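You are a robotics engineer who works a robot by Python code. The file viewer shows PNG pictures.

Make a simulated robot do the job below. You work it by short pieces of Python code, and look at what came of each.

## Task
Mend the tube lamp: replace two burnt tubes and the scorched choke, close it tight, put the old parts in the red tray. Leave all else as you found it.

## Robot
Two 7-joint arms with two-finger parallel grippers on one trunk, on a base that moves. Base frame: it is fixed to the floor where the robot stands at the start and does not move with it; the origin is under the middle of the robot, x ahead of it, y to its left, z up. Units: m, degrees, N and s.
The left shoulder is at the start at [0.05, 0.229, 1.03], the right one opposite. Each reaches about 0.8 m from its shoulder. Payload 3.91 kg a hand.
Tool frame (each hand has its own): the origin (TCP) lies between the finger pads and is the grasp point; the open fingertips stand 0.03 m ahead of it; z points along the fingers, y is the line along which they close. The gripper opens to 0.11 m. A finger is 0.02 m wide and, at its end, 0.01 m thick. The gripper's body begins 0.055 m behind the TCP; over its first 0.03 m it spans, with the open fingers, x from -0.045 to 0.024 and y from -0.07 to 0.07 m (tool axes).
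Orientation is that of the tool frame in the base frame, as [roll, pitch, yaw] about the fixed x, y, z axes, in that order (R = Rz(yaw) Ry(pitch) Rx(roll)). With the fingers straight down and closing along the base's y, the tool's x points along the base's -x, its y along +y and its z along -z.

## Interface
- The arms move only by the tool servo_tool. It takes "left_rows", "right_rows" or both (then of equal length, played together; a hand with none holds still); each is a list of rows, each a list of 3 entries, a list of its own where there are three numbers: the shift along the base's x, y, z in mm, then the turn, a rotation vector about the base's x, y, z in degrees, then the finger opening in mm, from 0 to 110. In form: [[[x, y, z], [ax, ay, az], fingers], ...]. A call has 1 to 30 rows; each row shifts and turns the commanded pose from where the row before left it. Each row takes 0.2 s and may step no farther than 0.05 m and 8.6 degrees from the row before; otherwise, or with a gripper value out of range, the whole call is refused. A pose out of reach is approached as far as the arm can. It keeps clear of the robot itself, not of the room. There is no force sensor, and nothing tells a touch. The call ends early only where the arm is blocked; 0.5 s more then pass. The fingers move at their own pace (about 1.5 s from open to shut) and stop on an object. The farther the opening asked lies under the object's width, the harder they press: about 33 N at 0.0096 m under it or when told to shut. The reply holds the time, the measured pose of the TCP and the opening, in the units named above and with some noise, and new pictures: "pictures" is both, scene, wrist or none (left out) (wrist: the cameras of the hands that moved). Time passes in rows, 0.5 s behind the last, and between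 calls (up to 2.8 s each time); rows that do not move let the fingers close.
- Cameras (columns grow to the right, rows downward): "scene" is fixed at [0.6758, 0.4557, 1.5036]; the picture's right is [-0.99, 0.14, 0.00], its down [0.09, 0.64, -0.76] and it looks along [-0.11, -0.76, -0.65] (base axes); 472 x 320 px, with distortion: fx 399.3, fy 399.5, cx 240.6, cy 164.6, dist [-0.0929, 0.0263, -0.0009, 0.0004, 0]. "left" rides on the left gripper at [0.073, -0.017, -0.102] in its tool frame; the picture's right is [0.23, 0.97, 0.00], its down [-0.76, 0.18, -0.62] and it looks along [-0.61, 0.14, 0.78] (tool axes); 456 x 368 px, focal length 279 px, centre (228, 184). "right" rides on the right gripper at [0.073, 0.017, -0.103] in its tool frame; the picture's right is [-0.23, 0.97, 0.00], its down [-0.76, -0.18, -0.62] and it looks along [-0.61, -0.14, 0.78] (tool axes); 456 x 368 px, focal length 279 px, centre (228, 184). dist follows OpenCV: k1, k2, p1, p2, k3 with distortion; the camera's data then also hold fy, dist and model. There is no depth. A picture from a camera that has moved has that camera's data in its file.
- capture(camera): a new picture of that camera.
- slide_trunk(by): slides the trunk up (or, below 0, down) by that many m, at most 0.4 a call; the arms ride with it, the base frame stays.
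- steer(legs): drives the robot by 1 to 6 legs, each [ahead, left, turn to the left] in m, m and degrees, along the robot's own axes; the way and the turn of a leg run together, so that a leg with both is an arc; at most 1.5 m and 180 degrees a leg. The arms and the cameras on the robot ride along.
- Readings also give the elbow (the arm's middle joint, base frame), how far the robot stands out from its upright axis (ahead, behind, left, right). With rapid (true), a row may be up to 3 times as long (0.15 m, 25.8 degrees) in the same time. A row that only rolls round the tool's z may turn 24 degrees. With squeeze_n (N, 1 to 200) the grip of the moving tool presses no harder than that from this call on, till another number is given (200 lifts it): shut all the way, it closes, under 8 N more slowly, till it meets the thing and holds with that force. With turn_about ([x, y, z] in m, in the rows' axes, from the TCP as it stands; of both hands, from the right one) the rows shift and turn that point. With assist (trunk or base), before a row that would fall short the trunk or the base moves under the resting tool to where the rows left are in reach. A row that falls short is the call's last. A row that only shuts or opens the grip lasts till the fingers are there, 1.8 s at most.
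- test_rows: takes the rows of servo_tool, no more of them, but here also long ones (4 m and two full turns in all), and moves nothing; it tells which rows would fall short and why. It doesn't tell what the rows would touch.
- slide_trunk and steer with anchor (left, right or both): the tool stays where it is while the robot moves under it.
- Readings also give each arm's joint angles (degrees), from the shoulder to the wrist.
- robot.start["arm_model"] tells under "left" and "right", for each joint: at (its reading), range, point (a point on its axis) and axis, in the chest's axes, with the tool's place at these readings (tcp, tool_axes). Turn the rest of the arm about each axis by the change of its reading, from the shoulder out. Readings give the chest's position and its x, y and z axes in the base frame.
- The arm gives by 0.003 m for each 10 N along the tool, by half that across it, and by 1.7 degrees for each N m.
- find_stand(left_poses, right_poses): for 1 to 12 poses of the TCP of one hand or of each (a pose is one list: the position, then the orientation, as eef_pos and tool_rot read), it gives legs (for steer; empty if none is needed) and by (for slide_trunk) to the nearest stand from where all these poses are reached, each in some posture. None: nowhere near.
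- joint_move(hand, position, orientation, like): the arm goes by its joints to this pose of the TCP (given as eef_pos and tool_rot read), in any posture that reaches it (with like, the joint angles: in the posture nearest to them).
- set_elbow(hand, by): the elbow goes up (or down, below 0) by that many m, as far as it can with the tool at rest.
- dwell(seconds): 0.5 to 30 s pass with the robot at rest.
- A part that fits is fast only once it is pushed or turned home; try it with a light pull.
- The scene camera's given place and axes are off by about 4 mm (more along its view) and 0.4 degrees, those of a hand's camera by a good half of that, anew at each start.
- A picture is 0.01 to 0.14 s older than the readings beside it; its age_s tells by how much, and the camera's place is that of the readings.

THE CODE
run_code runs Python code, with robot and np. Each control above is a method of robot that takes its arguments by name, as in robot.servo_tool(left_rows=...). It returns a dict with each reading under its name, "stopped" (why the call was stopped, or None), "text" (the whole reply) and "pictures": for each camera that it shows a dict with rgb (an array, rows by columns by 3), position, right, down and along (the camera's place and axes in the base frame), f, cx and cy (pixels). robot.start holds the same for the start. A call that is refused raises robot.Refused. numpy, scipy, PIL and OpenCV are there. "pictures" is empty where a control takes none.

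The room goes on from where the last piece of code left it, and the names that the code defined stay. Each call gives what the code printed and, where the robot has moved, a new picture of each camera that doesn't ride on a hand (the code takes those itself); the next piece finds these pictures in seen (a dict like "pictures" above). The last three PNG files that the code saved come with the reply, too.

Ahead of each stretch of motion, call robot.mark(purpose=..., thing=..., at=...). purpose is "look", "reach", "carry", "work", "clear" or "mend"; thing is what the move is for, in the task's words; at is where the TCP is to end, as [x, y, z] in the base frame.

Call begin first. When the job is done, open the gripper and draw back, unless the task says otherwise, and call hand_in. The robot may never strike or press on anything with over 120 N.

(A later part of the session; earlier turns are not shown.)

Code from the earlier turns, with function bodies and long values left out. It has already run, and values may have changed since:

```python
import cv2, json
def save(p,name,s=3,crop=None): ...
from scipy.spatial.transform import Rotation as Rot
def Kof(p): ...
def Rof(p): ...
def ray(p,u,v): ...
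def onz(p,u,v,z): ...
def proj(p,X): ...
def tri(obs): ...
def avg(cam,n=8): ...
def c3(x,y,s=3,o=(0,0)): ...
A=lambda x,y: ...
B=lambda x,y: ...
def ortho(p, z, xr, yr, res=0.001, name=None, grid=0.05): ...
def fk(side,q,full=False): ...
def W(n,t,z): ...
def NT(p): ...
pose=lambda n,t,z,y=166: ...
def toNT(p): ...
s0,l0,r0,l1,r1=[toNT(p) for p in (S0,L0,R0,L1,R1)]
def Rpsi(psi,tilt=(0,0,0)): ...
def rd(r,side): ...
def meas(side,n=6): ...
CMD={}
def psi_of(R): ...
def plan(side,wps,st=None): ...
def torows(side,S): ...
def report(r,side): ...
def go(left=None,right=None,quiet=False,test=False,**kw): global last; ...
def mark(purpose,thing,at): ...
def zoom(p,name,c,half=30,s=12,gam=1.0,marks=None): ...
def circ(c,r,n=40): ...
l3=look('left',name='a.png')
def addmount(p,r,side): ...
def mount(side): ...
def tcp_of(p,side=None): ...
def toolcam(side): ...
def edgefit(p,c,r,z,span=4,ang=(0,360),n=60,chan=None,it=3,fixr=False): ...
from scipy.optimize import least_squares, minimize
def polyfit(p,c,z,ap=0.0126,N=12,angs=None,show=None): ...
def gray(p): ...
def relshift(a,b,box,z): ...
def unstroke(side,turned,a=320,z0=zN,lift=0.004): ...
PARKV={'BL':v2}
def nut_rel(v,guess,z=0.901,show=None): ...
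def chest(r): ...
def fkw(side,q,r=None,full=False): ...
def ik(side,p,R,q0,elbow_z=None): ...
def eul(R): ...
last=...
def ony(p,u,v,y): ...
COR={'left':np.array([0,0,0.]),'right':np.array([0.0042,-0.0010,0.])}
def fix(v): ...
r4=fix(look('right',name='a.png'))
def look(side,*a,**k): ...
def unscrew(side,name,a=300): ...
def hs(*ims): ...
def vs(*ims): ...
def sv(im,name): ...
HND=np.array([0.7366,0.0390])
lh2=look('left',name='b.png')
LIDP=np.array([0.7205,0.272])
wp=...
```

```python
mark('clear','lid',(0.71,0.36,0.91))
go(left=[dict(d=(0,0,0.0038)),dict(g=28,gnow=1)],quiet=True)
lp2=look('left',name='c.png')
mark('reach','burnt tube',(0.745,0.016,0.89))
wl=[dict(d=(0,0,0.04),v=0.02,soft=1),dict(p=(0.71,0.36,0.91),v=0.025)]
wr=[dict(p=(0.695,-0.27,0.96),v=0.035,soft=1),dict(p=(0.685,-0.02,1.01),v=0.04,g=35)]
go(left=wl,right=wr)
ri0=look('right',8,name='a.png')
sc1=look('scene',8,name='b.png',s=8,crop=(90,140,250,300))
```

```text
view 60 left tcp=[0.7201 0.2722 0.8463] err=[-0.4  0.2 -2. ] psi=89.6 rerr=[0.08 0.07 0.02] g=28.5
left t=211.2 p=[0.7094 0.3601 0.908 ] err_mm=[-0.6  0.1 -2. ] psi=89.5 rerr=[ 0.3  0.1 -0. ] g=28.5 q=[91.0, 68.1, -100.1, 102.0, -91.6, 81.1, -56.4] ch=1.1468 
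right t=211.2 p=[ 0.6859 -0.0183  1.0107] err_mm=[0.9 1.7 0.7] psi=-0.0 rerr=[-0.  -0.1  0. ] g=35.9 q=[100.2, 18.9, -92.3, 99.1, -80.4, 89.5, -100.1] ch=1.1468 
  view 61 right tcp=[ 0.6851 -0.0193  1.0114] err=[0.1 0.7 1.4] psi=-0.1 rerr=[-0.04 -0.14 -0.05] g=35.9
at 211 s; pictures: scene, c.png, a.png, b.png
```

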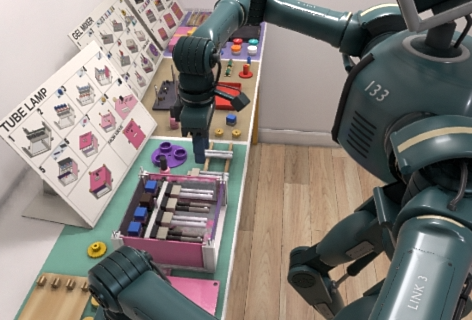

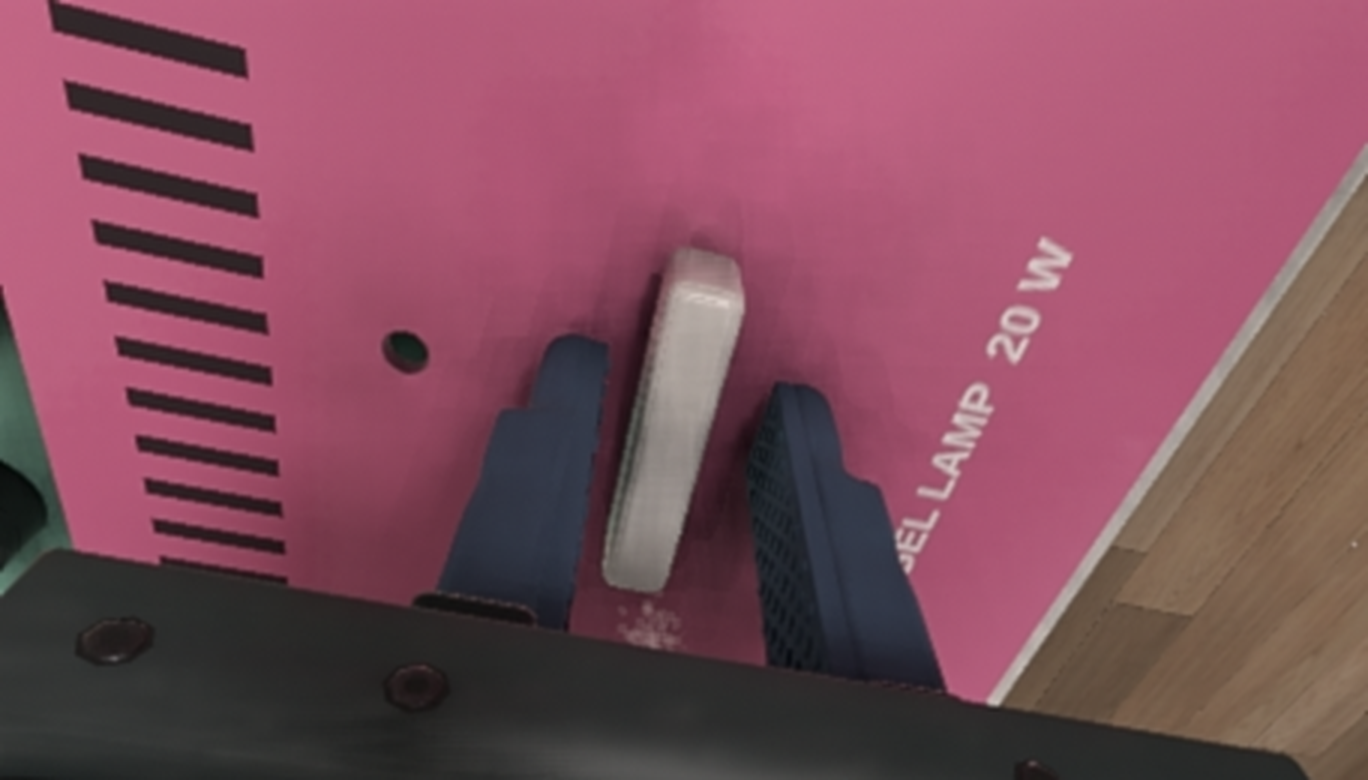

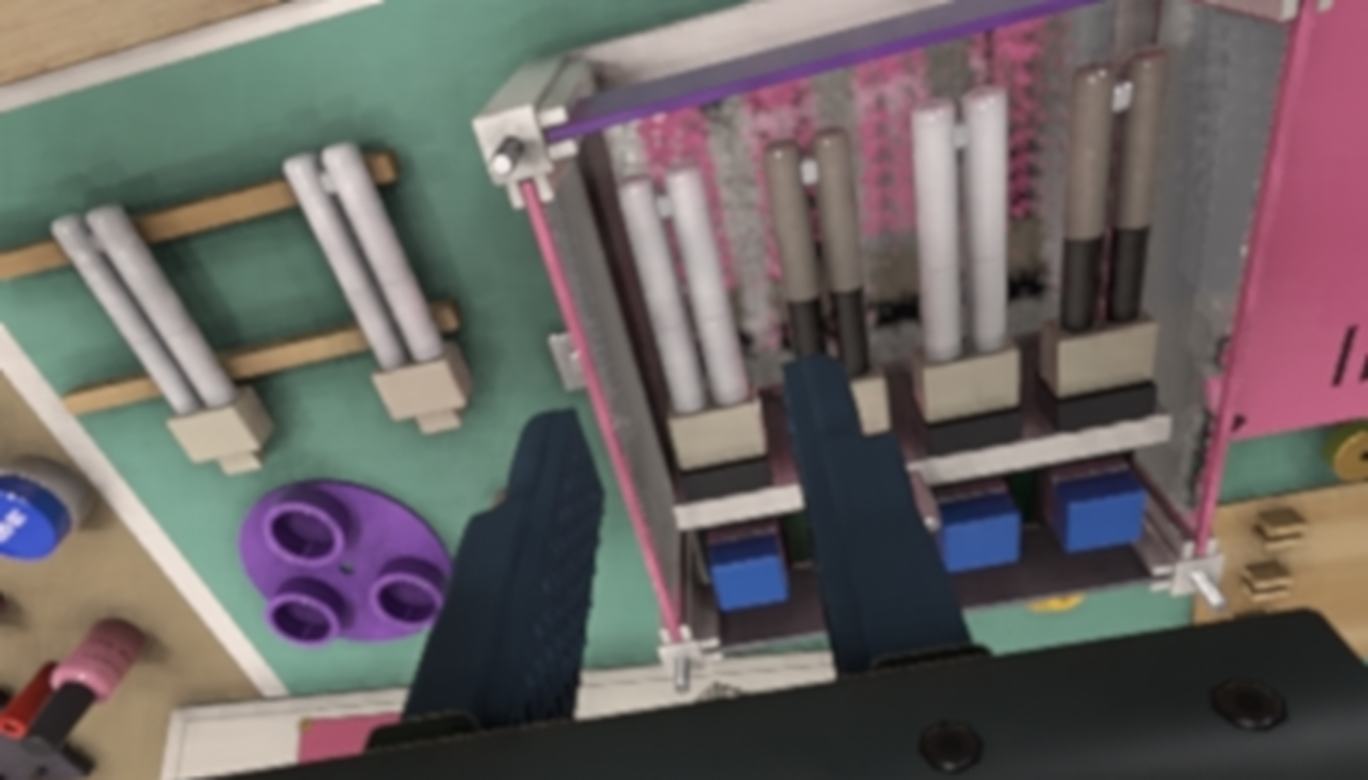

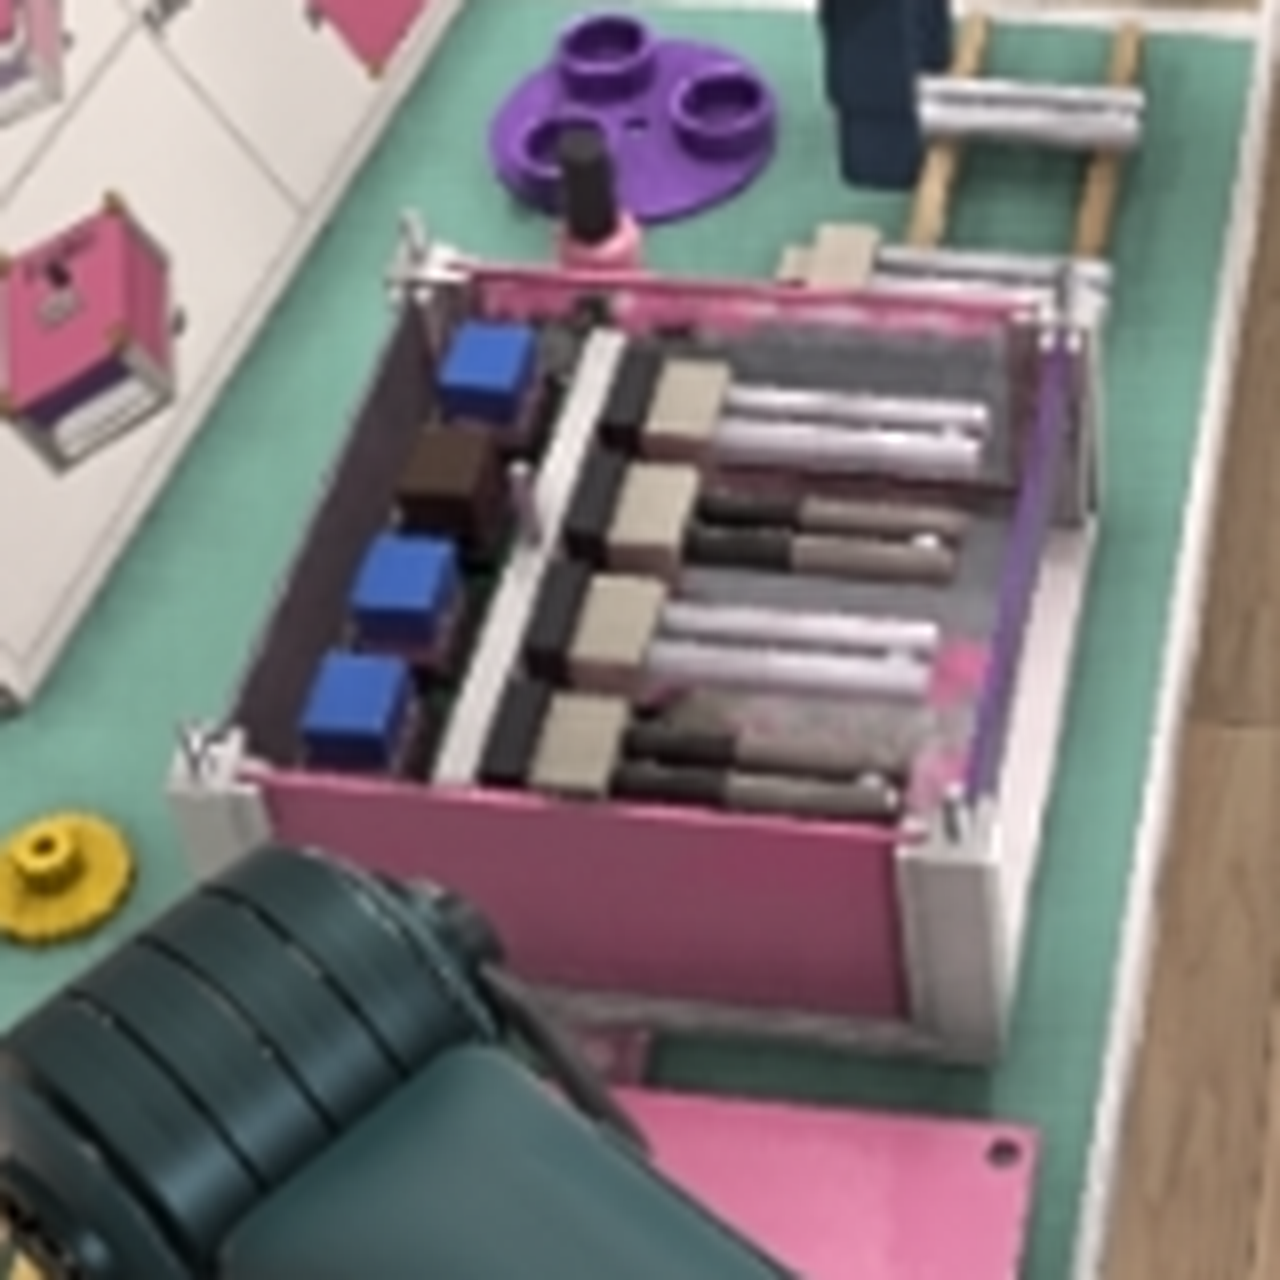

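```python
def perturb(p,x):
    q=dict(p);q['position']=p['position']+x[:3]*1e-3; Rr=Rot.from_rotvec(np.radians(x[3:6])).as_matrix()
    for k in ['right','down','along']: q[k]=Rr@p[k]
    return q
X=np.array([[0.6505,0.1347,0.901],[0.840,0.1338,0.901],[0.650,-0.0562,0.901],[0.8393,-0.0567,0.901],[0.7813,0.0388,0.904],[0.6205,-0.2965,0.798],[0.6637,0.2125,0.808],[0.8215,0.2115,0.808]])
U=np.array([A(976,826),A(304,768),A(1070,364),A(499,324),A(594,535),A(1238,176),A(912,1263),A(352,1203)])
s=least_squares(lambda x:np.r_[(proj(perturb(s0,x),X)-U).ravel()/0.4,x[:3]/6,x[3:]/0.5],np.zeros(6),loss='soft_l1'); print(s.x,s.fun[:16].round(1)); SCX=s.x
sc1c=perturb(sc1,SCX)
D=lambda x,y:c3(x,y,8,(90,140))
print('cap3 front-left',tri([(ri0,*c3(1019,372)),(sc1c,*D(643,663))]))
print('cap3 back-left',tri([(ri0,*c3(1019,405)),(sc1c,*D(571,658))]))
print('cap1 back-right',tri([(ri0,*c3(680,471)),(sc1c,*D(666,359))]))
print('choke4 back-left',tri([(ri0,*c3(1141,539)),(sc1c,*D(304,733))]))
print('tube4 bridge',tri([(ri0,*c3(1121,95)),(sc1c,*D(875,782))]))
ortho(ri0,0.872,(0.63,0.86),(-0.08,0.16),0.0002,'a.png',0.01);
```

```text
[ -3.577    5.3746 -12.9814   0.0284  -0.1845  -0.0401] [ 0.6  0.3  0.3  0.1  0.9 -0.3  0.7  0.6  0.6  0.3 -2.9 -1.4 -2.5 -0.3 -0.9  0.1]
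cap3 front-left (array([0.7477, 0.0741, 0.8677]), [3.4, 3.4])
cap3 back-left (array([0.7644, 0.0746, 0.866 ]), [0.4, 0.4])
cap1 back-right (array([ 0.7654, -0.0412,  0.8646]), [0.1, 0.1])
choke4 back-left (array([0.8225, 0.1147, 0.8763]), [1.0, 1.0])
tube4 bridge (array([0.6788, 0.1023, 0.8593]), [0.3, 0.3])
at 211 s; pictures: a.png
```

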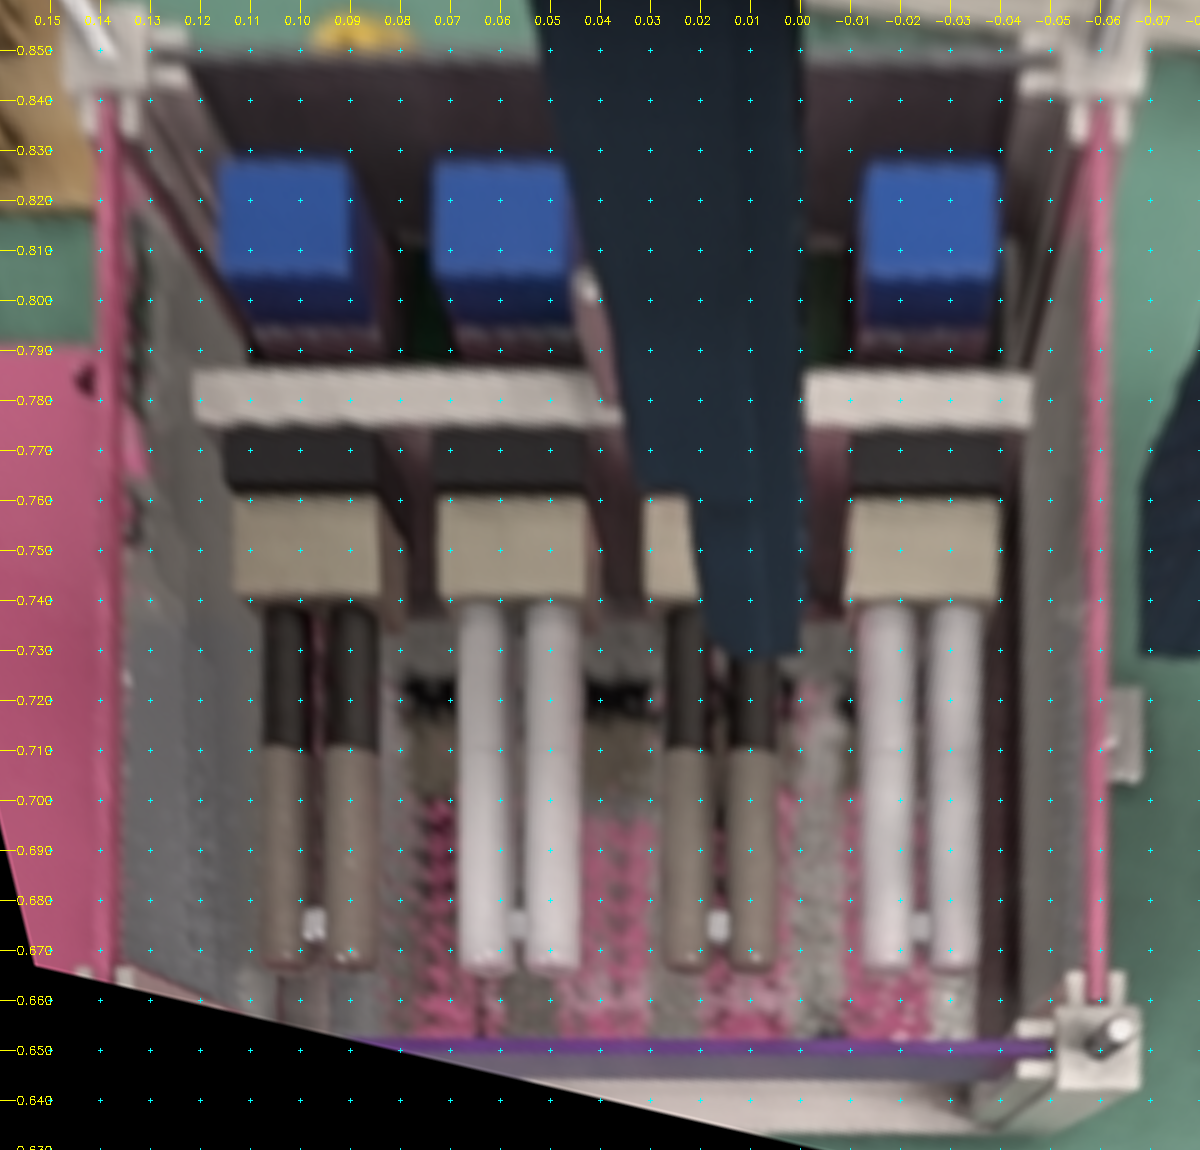

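```python
def planeview(p,o,ex,ey,xr,yr,res,grid=0.005):
    xs=np.arange(xr[0],xr[1],res);ys=np.arange(yr[0],yr[1],res)
    Xg,Yg=np.meshgrid(xs,ys); pts=np.array(o)+Xg.reshape(-1,1)*np.array(ex)+Yg.reshape(-1,1)*np.array(ey)
    Xc=(pts-p['position'])@Rof(p).T
    u=(Xc[:,0]/Xc[:,2]*p['f']+p['cx']).reshape(Xg.shape);v=(Xc[:,1]/Xc[:,2]*p['f']+p['cy']).reshape(Xg.shape)
    g=255*(np.clip(p['rgb'],0,255)/255)**0.7
    w=np.ascontiguousarray(np.clip(cv2.remap(g.astype(np.float32),u.astype(np.float32),v.astype(np.float32),cv2.INTER_CUBIC),0,255).astype(np.uint8))
    for gx in np.arange(np.ceil(xr[0]/grid),xr[1]/grid)*grid:
        c=int(round((gx-xr[0])/res)); cv2.putText(w,'%d'%round(gx*1000),(c-8,12),0,0.4,(255,255,0),1)
        for gy in np.arange(np.ceil(yr[0]/grid),yr[1]/grid)*grid:
            rr=int(round((gy-yr[0])/res)); cv2.drawMarker(w,(c,rr),(0,255,255),cv2.MARKER_CROSS,5,1); cv2.putText(w,'%d'%round(gy*1000),(0,rr+4),0,0.4,(255,255,0),1)
    return w
def intool(v):
    t=toolcam(v['side']);t['position']=t['position']+COR[v['side']];t['rgb']=v['rgb'];return t
a=planeview(intool(l3),(0.0113,0,0),(0,1,0),(0,0,1),(-0.045,0.045),(-0.015,0.038),0.00008)
b=planeview(intool(r4),(0.0113,0,0),(0,1,0),(0,0,1),(-0.045,0.045),(-0.015,0.038),0.00008)
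sv(vs(a,b),'a.png'); print(l3.get('g'),r4['g'])
```

```text
0.0355 0.0365
at 211 s; pictures: a.png
```

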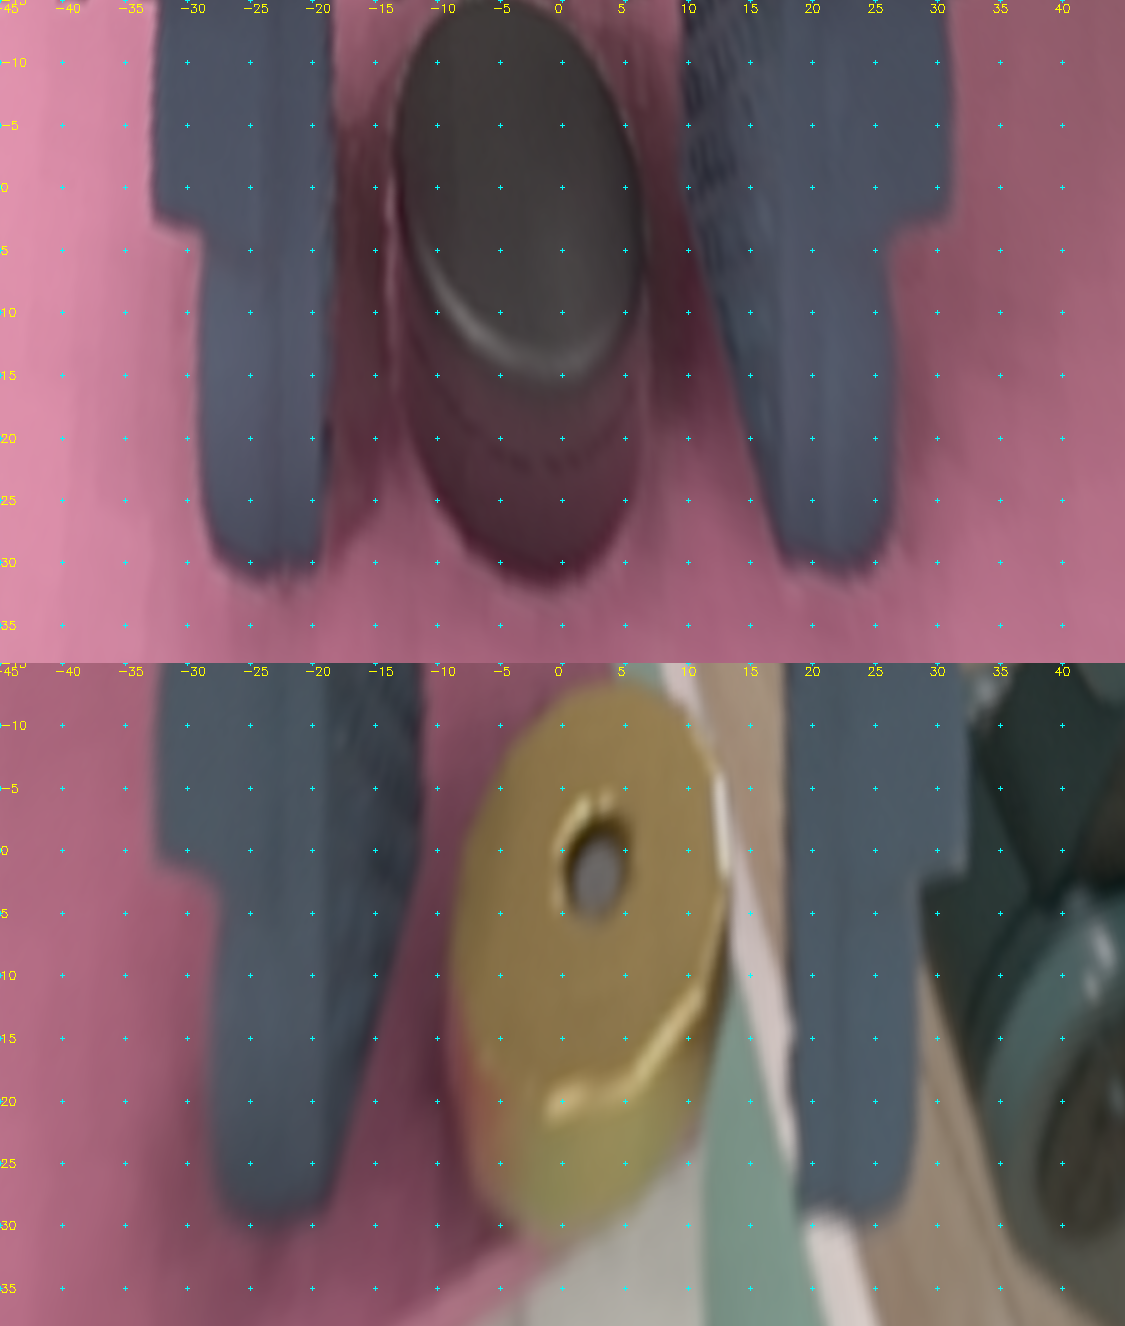

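```python
go(right=[dict(p=(0.745,0.014,0.955),v=0.03,turn=-0.4,g=32,gnow=1,soft=1),dict(p=(0.7515,0.0168,0.915),v=0.015)])
ri1=look('right',8,name='a.png')
print('cap3 back-left',tri([(ri0,*c3(1019,405)),(sc1c,*D(571,658))]))
ortho(ri1,0.866,(0.69,0.85),(-0.06,0.14),0.00015,'b.png',0.01);
```

```text
right t=212.8 p=[0.7516 0.0169 0.9146] err_mm=[ 0.1  0.1 -0.4] psi=-0.4 rerr=[-0.2  0.1  0. ] g=31.3 q=[91.5, 8.0, -99.5, 77.6, -86.5, 81.4, -110.4] ch=1.1436 
  view 63 right tcp=[0.7518 0.0164 0.9158] err=[ 0.3 -0.4  0.8] psi=-0.5 rerr=[-0.13  0.04 -0.06] g=31.3
cap3 back-left (array([0.7644, 0.0746, 0.866 ]), [0.4, 0.4])
at 213 s; pictures: scene, a.png, b.png
```

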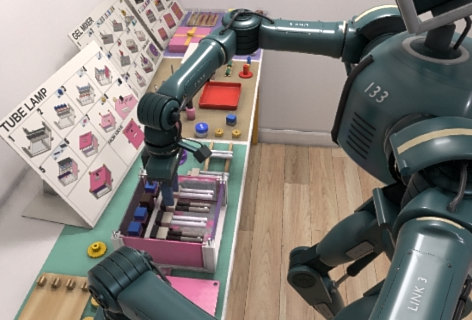

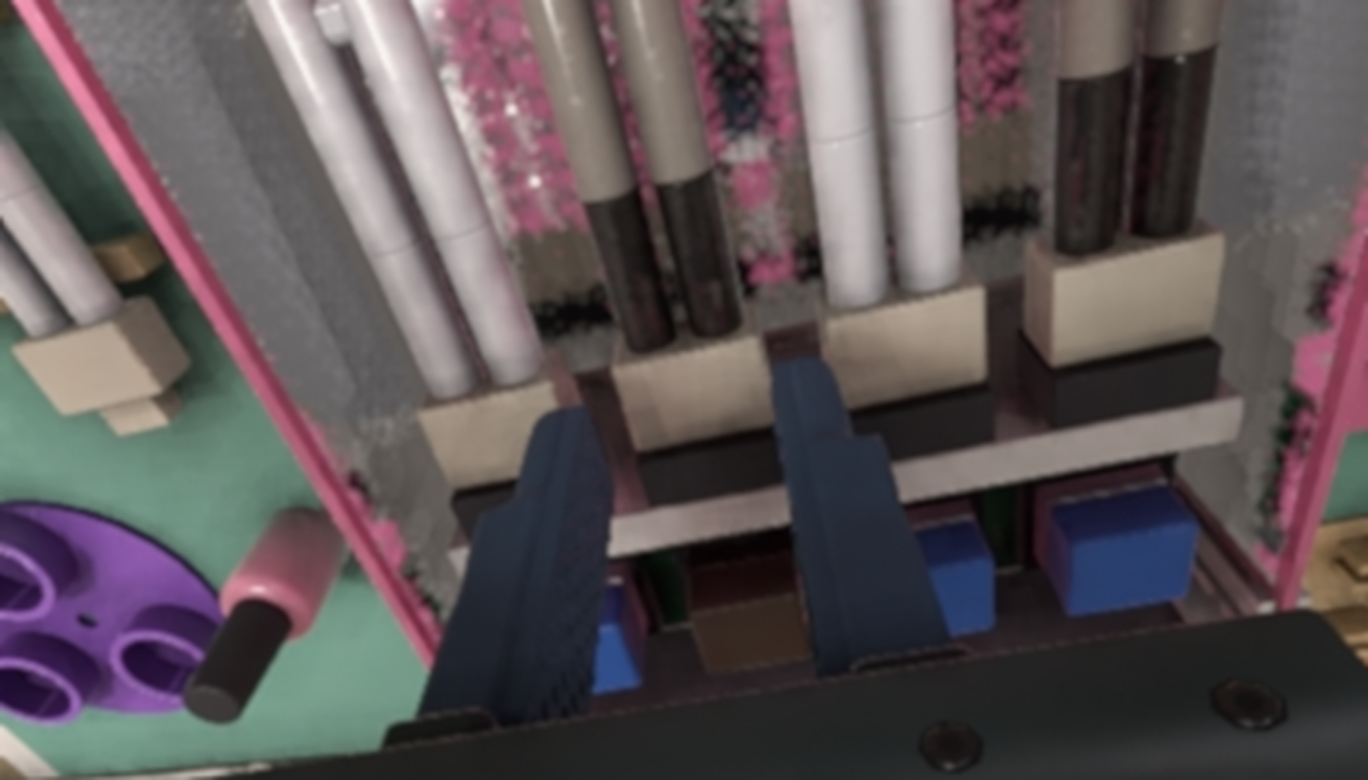

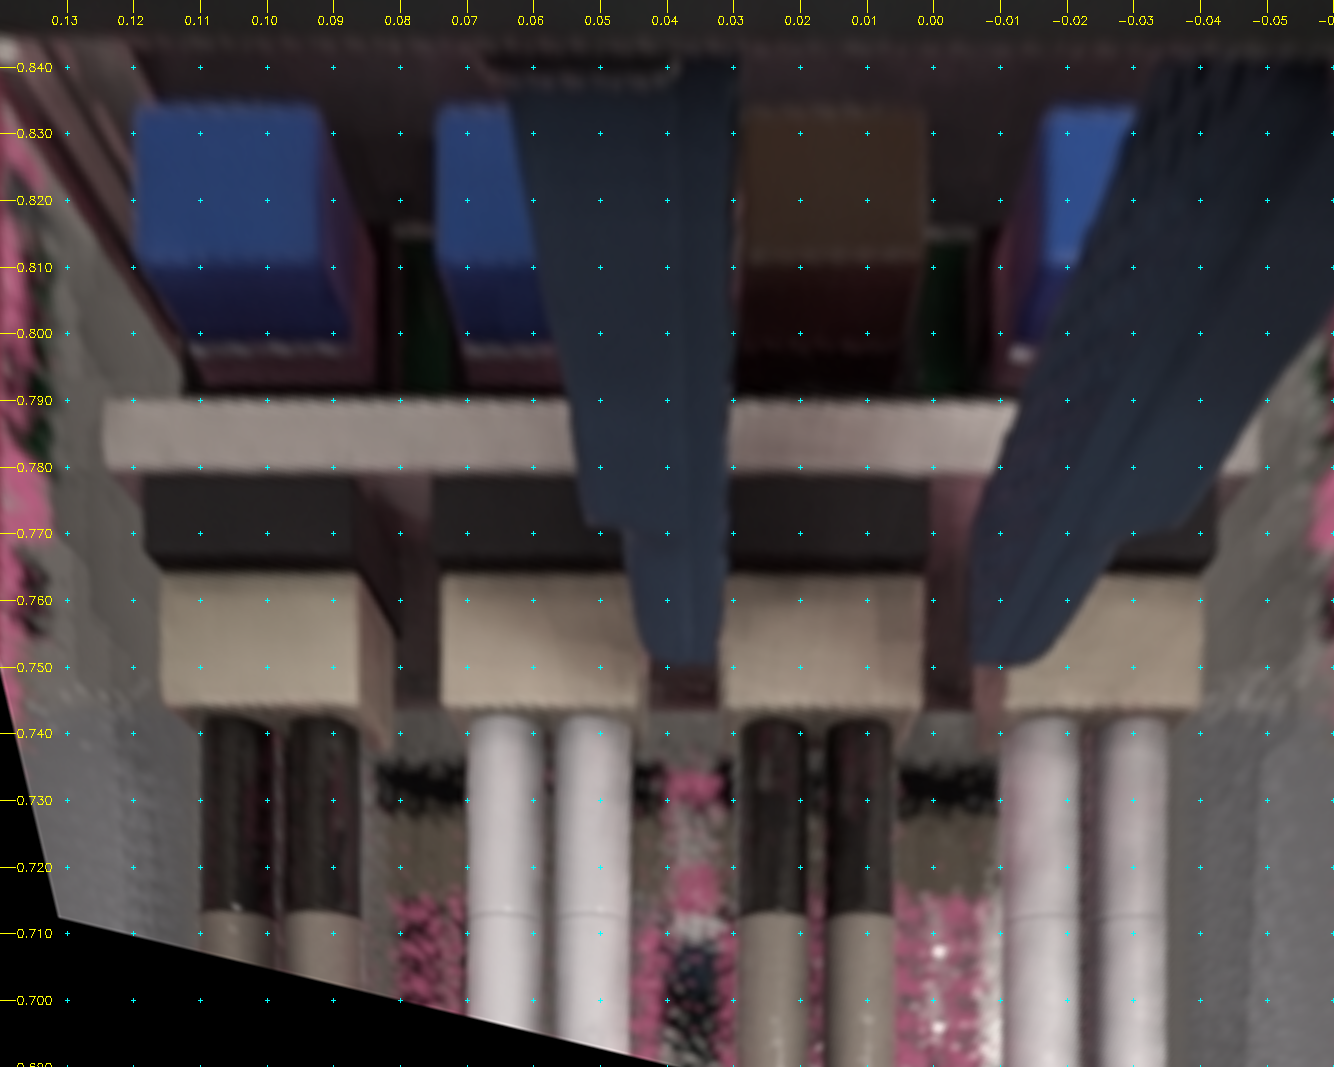

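```python
go(right=[dict(d=(-0.0006,0.0003,-0.0145),v=0.006)])
ri2=look('right',8,name='a.png')
def capview(v,name=None,z=0.866,nr=(0.725,0.785),half=0.04):
    c=v['tcp'][1]; w=ortho(v,z,nr,(c-half,c+half),0.0001,None,0.005)
    x=int(half/0.0001); cv2.line(w,(x,0),(x,w.shape[0]),(255,0,0),1); y=int((nr[1]-v['tcp'][0])/0.0001); cv2.line(w,(0,y),(w.shape[1],y),(255,0,0),1)
    if name: sv(w,name)
    return w
capview(ri2,'b.png');
```

```text
right t=213.8 p=[0.7526 0.0167 0.9001] err_mm=[ 1.7 -0.4 -0.4] psi=-0.4 rerr=[-0.2  0.   0. ] g=31.3 q=[90.2, 7.9, -100.3, 77.2, -87.5, 80.1, -110.4] ch=1.1436 
  view 64 right tcp=[0.7512 0.0168 0.9005] err=[ 0.3 -0.3 -0. ] psi=-0.4 rerr=[-0.08  0.1  -0.04] g=31.3
at 214 s; pictures: scene, a.png, b.png
```

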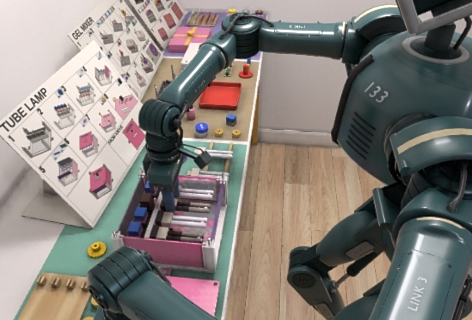

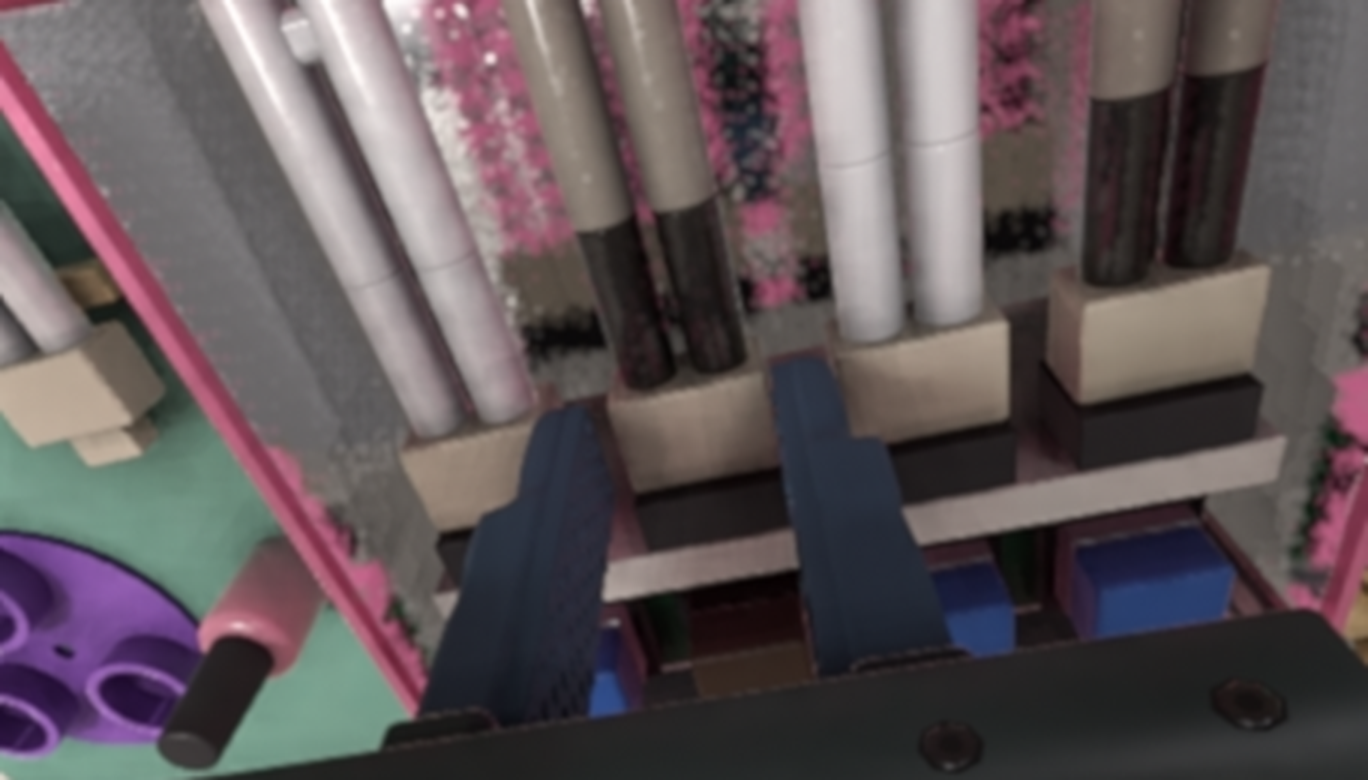

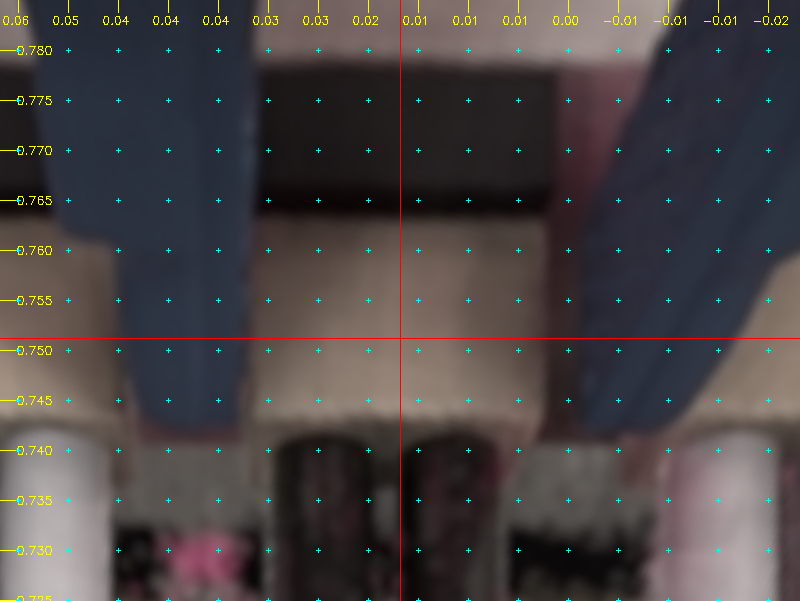

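```python
go(right=[dict(d=(-0.0004,0.0002,-0.008),v=0.004)],quiet=True)
v=look('right',4)
if v['tcp'][2]<CMD['right']['p'][2]+0.002:
    go(right=[dict(d=(0,0,-0.008),v=0.004)])
ri3=look('right',8,name='a.png'); capview(ri3,'b.png');
```

```text
view 65 right tcp=[0.7509 0.0169 0.8991] err=[ 0.4 -0.4  6.6] psi=-0.5 rerr=[-0.16 -0.13 -0.06] g=31.9
  view 66 right tcp=[0.7509 0.0169 0.8991] err=[ 0.4 -0.4  6.6] psi=-0.5 rerr=[-0.15 -0.14 -0.07] g=31.9
at 215 s; pictures: scene, a.png, b.png
```

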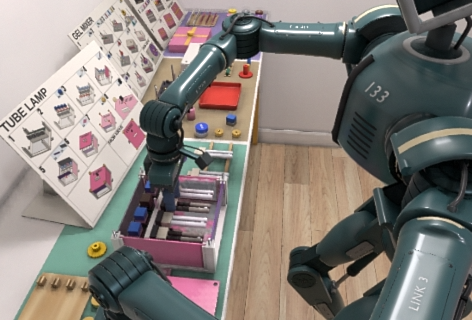

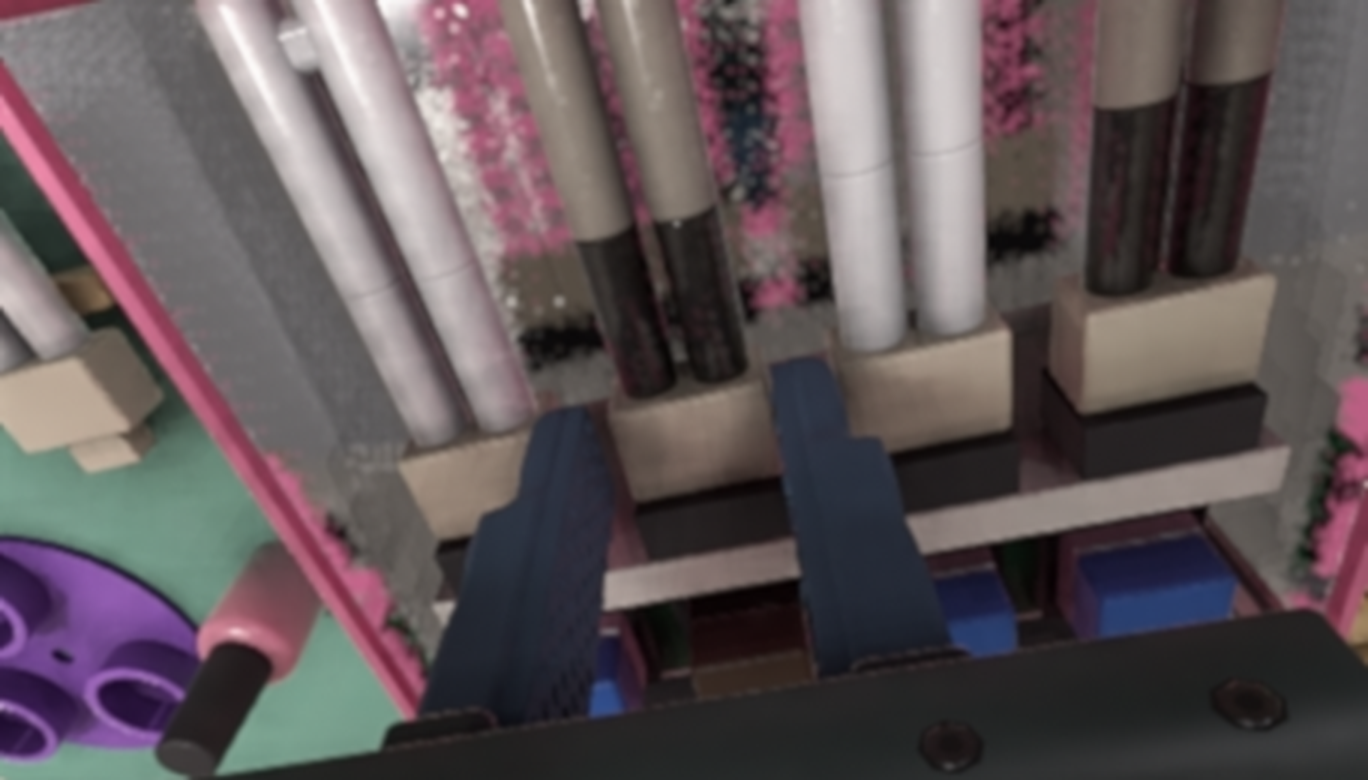

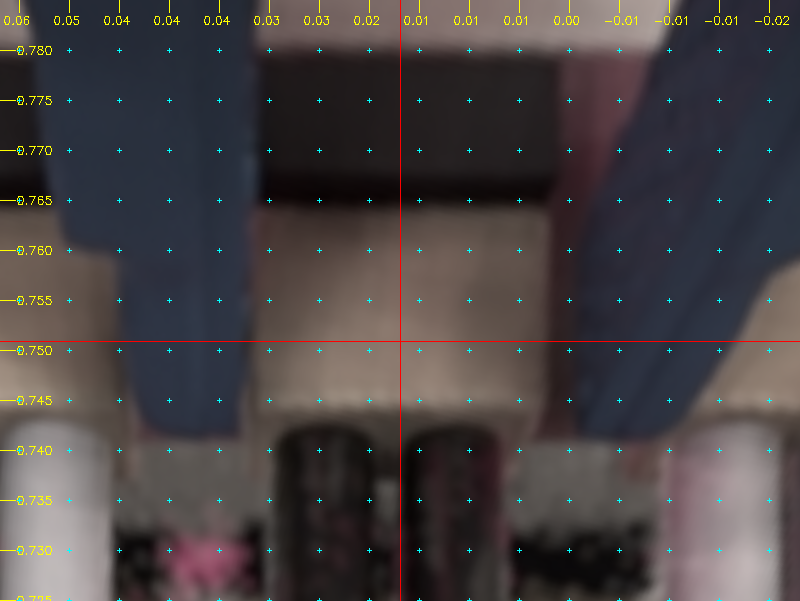

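```python
print(last['text'])
print(relshift(ri2,ri3,(270,60,440,170),0.866))
sc2=look('scene',8,name='b.png',s=14,crop=(130,160,220,250))
sv(hs(zoom(ri3,None,(195,150),32,11,0.7),zoom(ri3,None,(268,135),32,11,0.7)),'a.png')
```

```text
time_s: 214.6
left_eef_pos: [0.7752, 0.1785, 0.9082]
left_tool_rot: [180.0, 0.1, -104.6]
left_grip_width: 0.0285
left_joint angles: [91.2, 68.1, -100.0, 102.1, -91.5, 81.4, -56.4]
left_elbow: [0.5616, 0.3844, 1.143]
right_eef_pos: [0.7325, -0.1654, 0.899]
right_tool_rot: [-180.0, 0.2, 165.4]
right_grip_width: 0.0319
right_joint angles: [89.9, 7.8, -100.4, 77.3, -87.9, 79.9, -110.2]
right_elbow: [0.5492, -0.3955, 1.1409]
right joints allow a turn about the tool's z of: [280.0, -60.0]
trunk travel left (down, up): [-0.366, 0.137]
robot x, y, heading: [0.2607, -0.0629, -14.1]
stands out: [0.527, 0.295, 0.573, 0.315]
chest position: [0.2592, -0.0656, 1.1457]
chest axes: [[0.9703, -0.242, 0.001], [0.242, 0.9703, 0.0001], [-0.0011, 0.0001, 1.0]]
(array([ 0.64, -0.35, -2.73,  0.64]), 40, np.float64(0.6))
at 215 s; pictures: b.png, a.png
```

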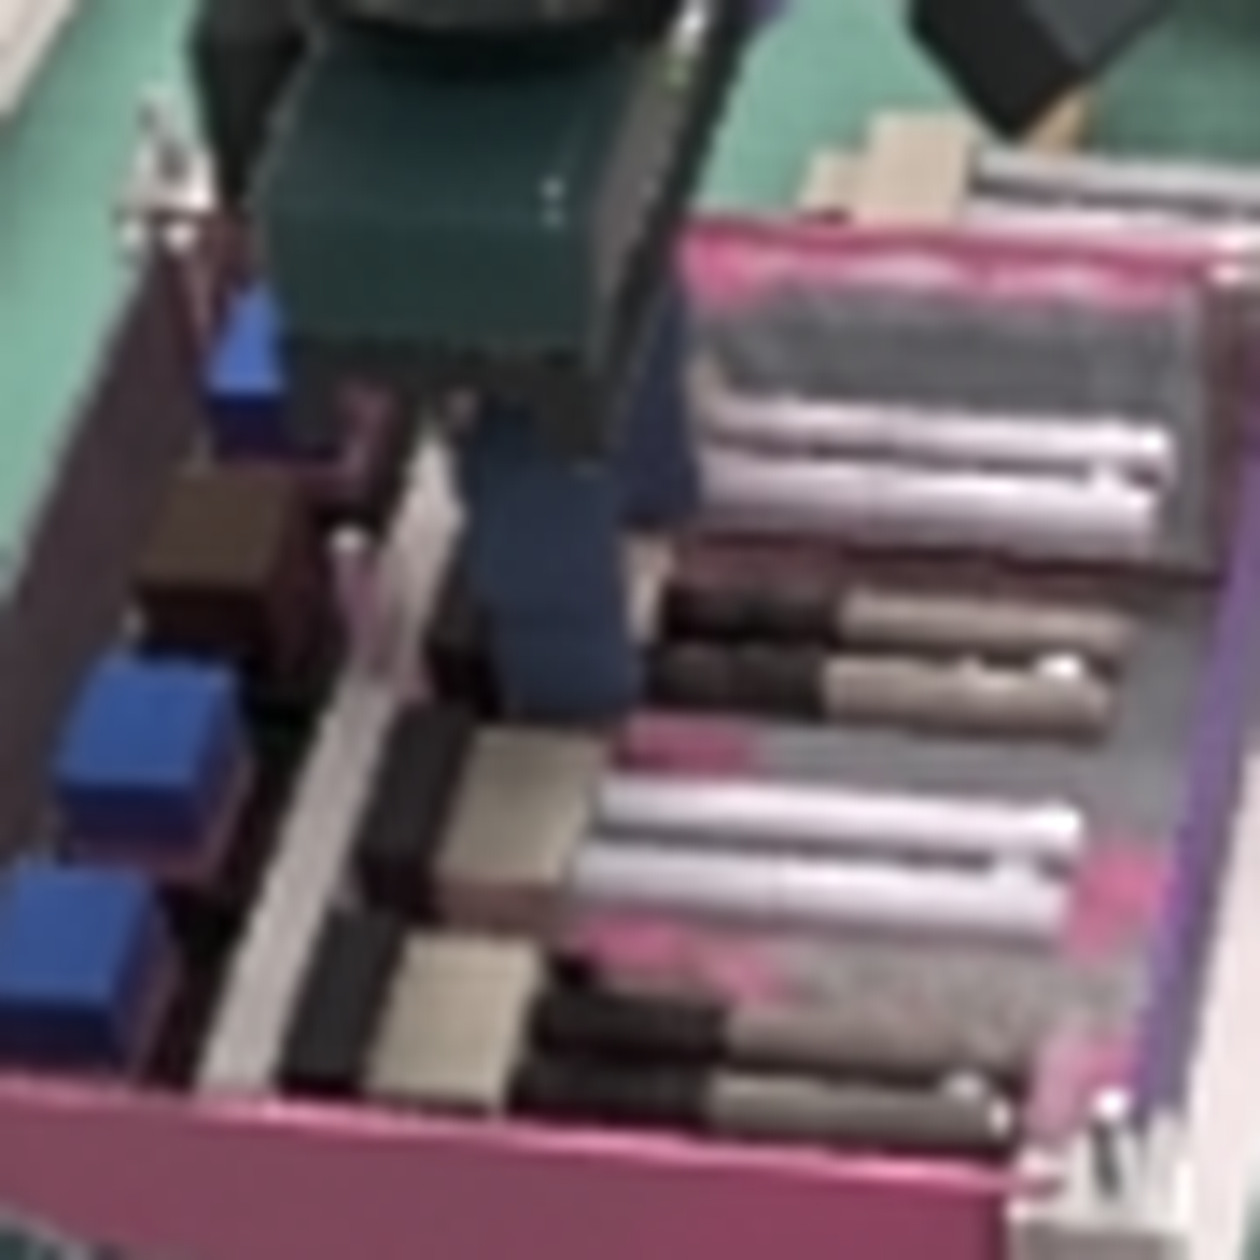

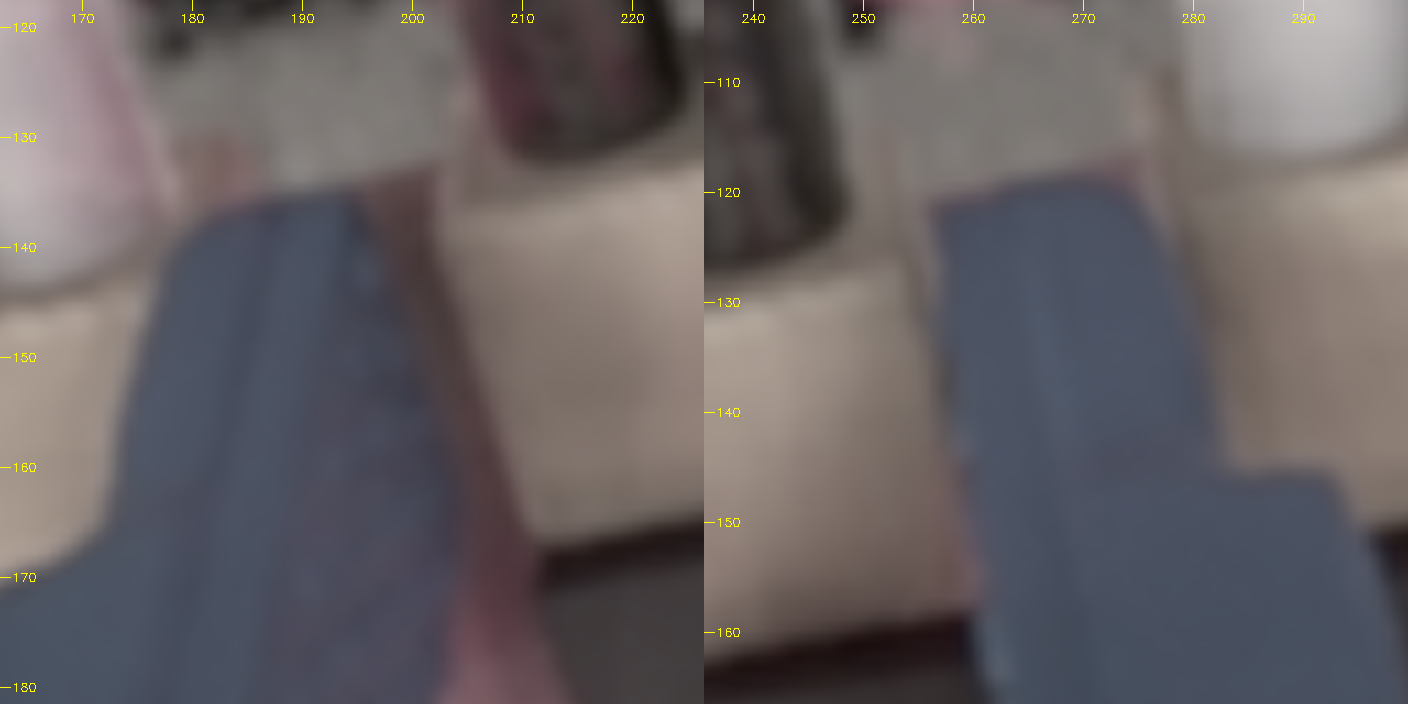

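```python
mark('mend','burnt tube',(0.7315,0.0167,0.882))
go(right=[dict(d=(0,0,0.012),v=0.006),dict(p=(0.7312,0.0169,0.903),v=0.012,soft=1),dict(p=(0.7312,0.0169,0.894),v=0.005)],quiet=True)
v=look('right',4)
if v['tcp'][2]<CMD['right']['p'][2]+0.002:
    go(right=[dict(p=(0.7312,0.0169,0.882),v=0.004)])
ri4=look('right',8,name='a.png'); capview(ri4,'b.png',z=0.856,nr=(0.705,0.785));
```

```text
view 68 right tcp=[0.7325 0.0162 0.8934] err=[ 1.3 -0.7 -0.6] psi=-0.5 rerr=[-0.03  0.   -0.11] g=31.9
right t=217.3 p=[0.7313 0.0167 0.8816] err_mm=[ 0.1 -0.2 -0.4] psi=-0.6 rerr=[-0.  -0.1 -0.2] g=31.9 q=[88.7, 9.0, -101.6, 82.1, -89.7, 78.3, -106.3] ch=1.1447 
  view 69 right tcp=[0.7307 0.0165 0.8824] err=[-0.5 -0.4  0.4] psi=-0.5 rerr=[-0.12  0.06 -0.11] g=31.9
at 217 s; pictures: scene, a.png, b.png
```

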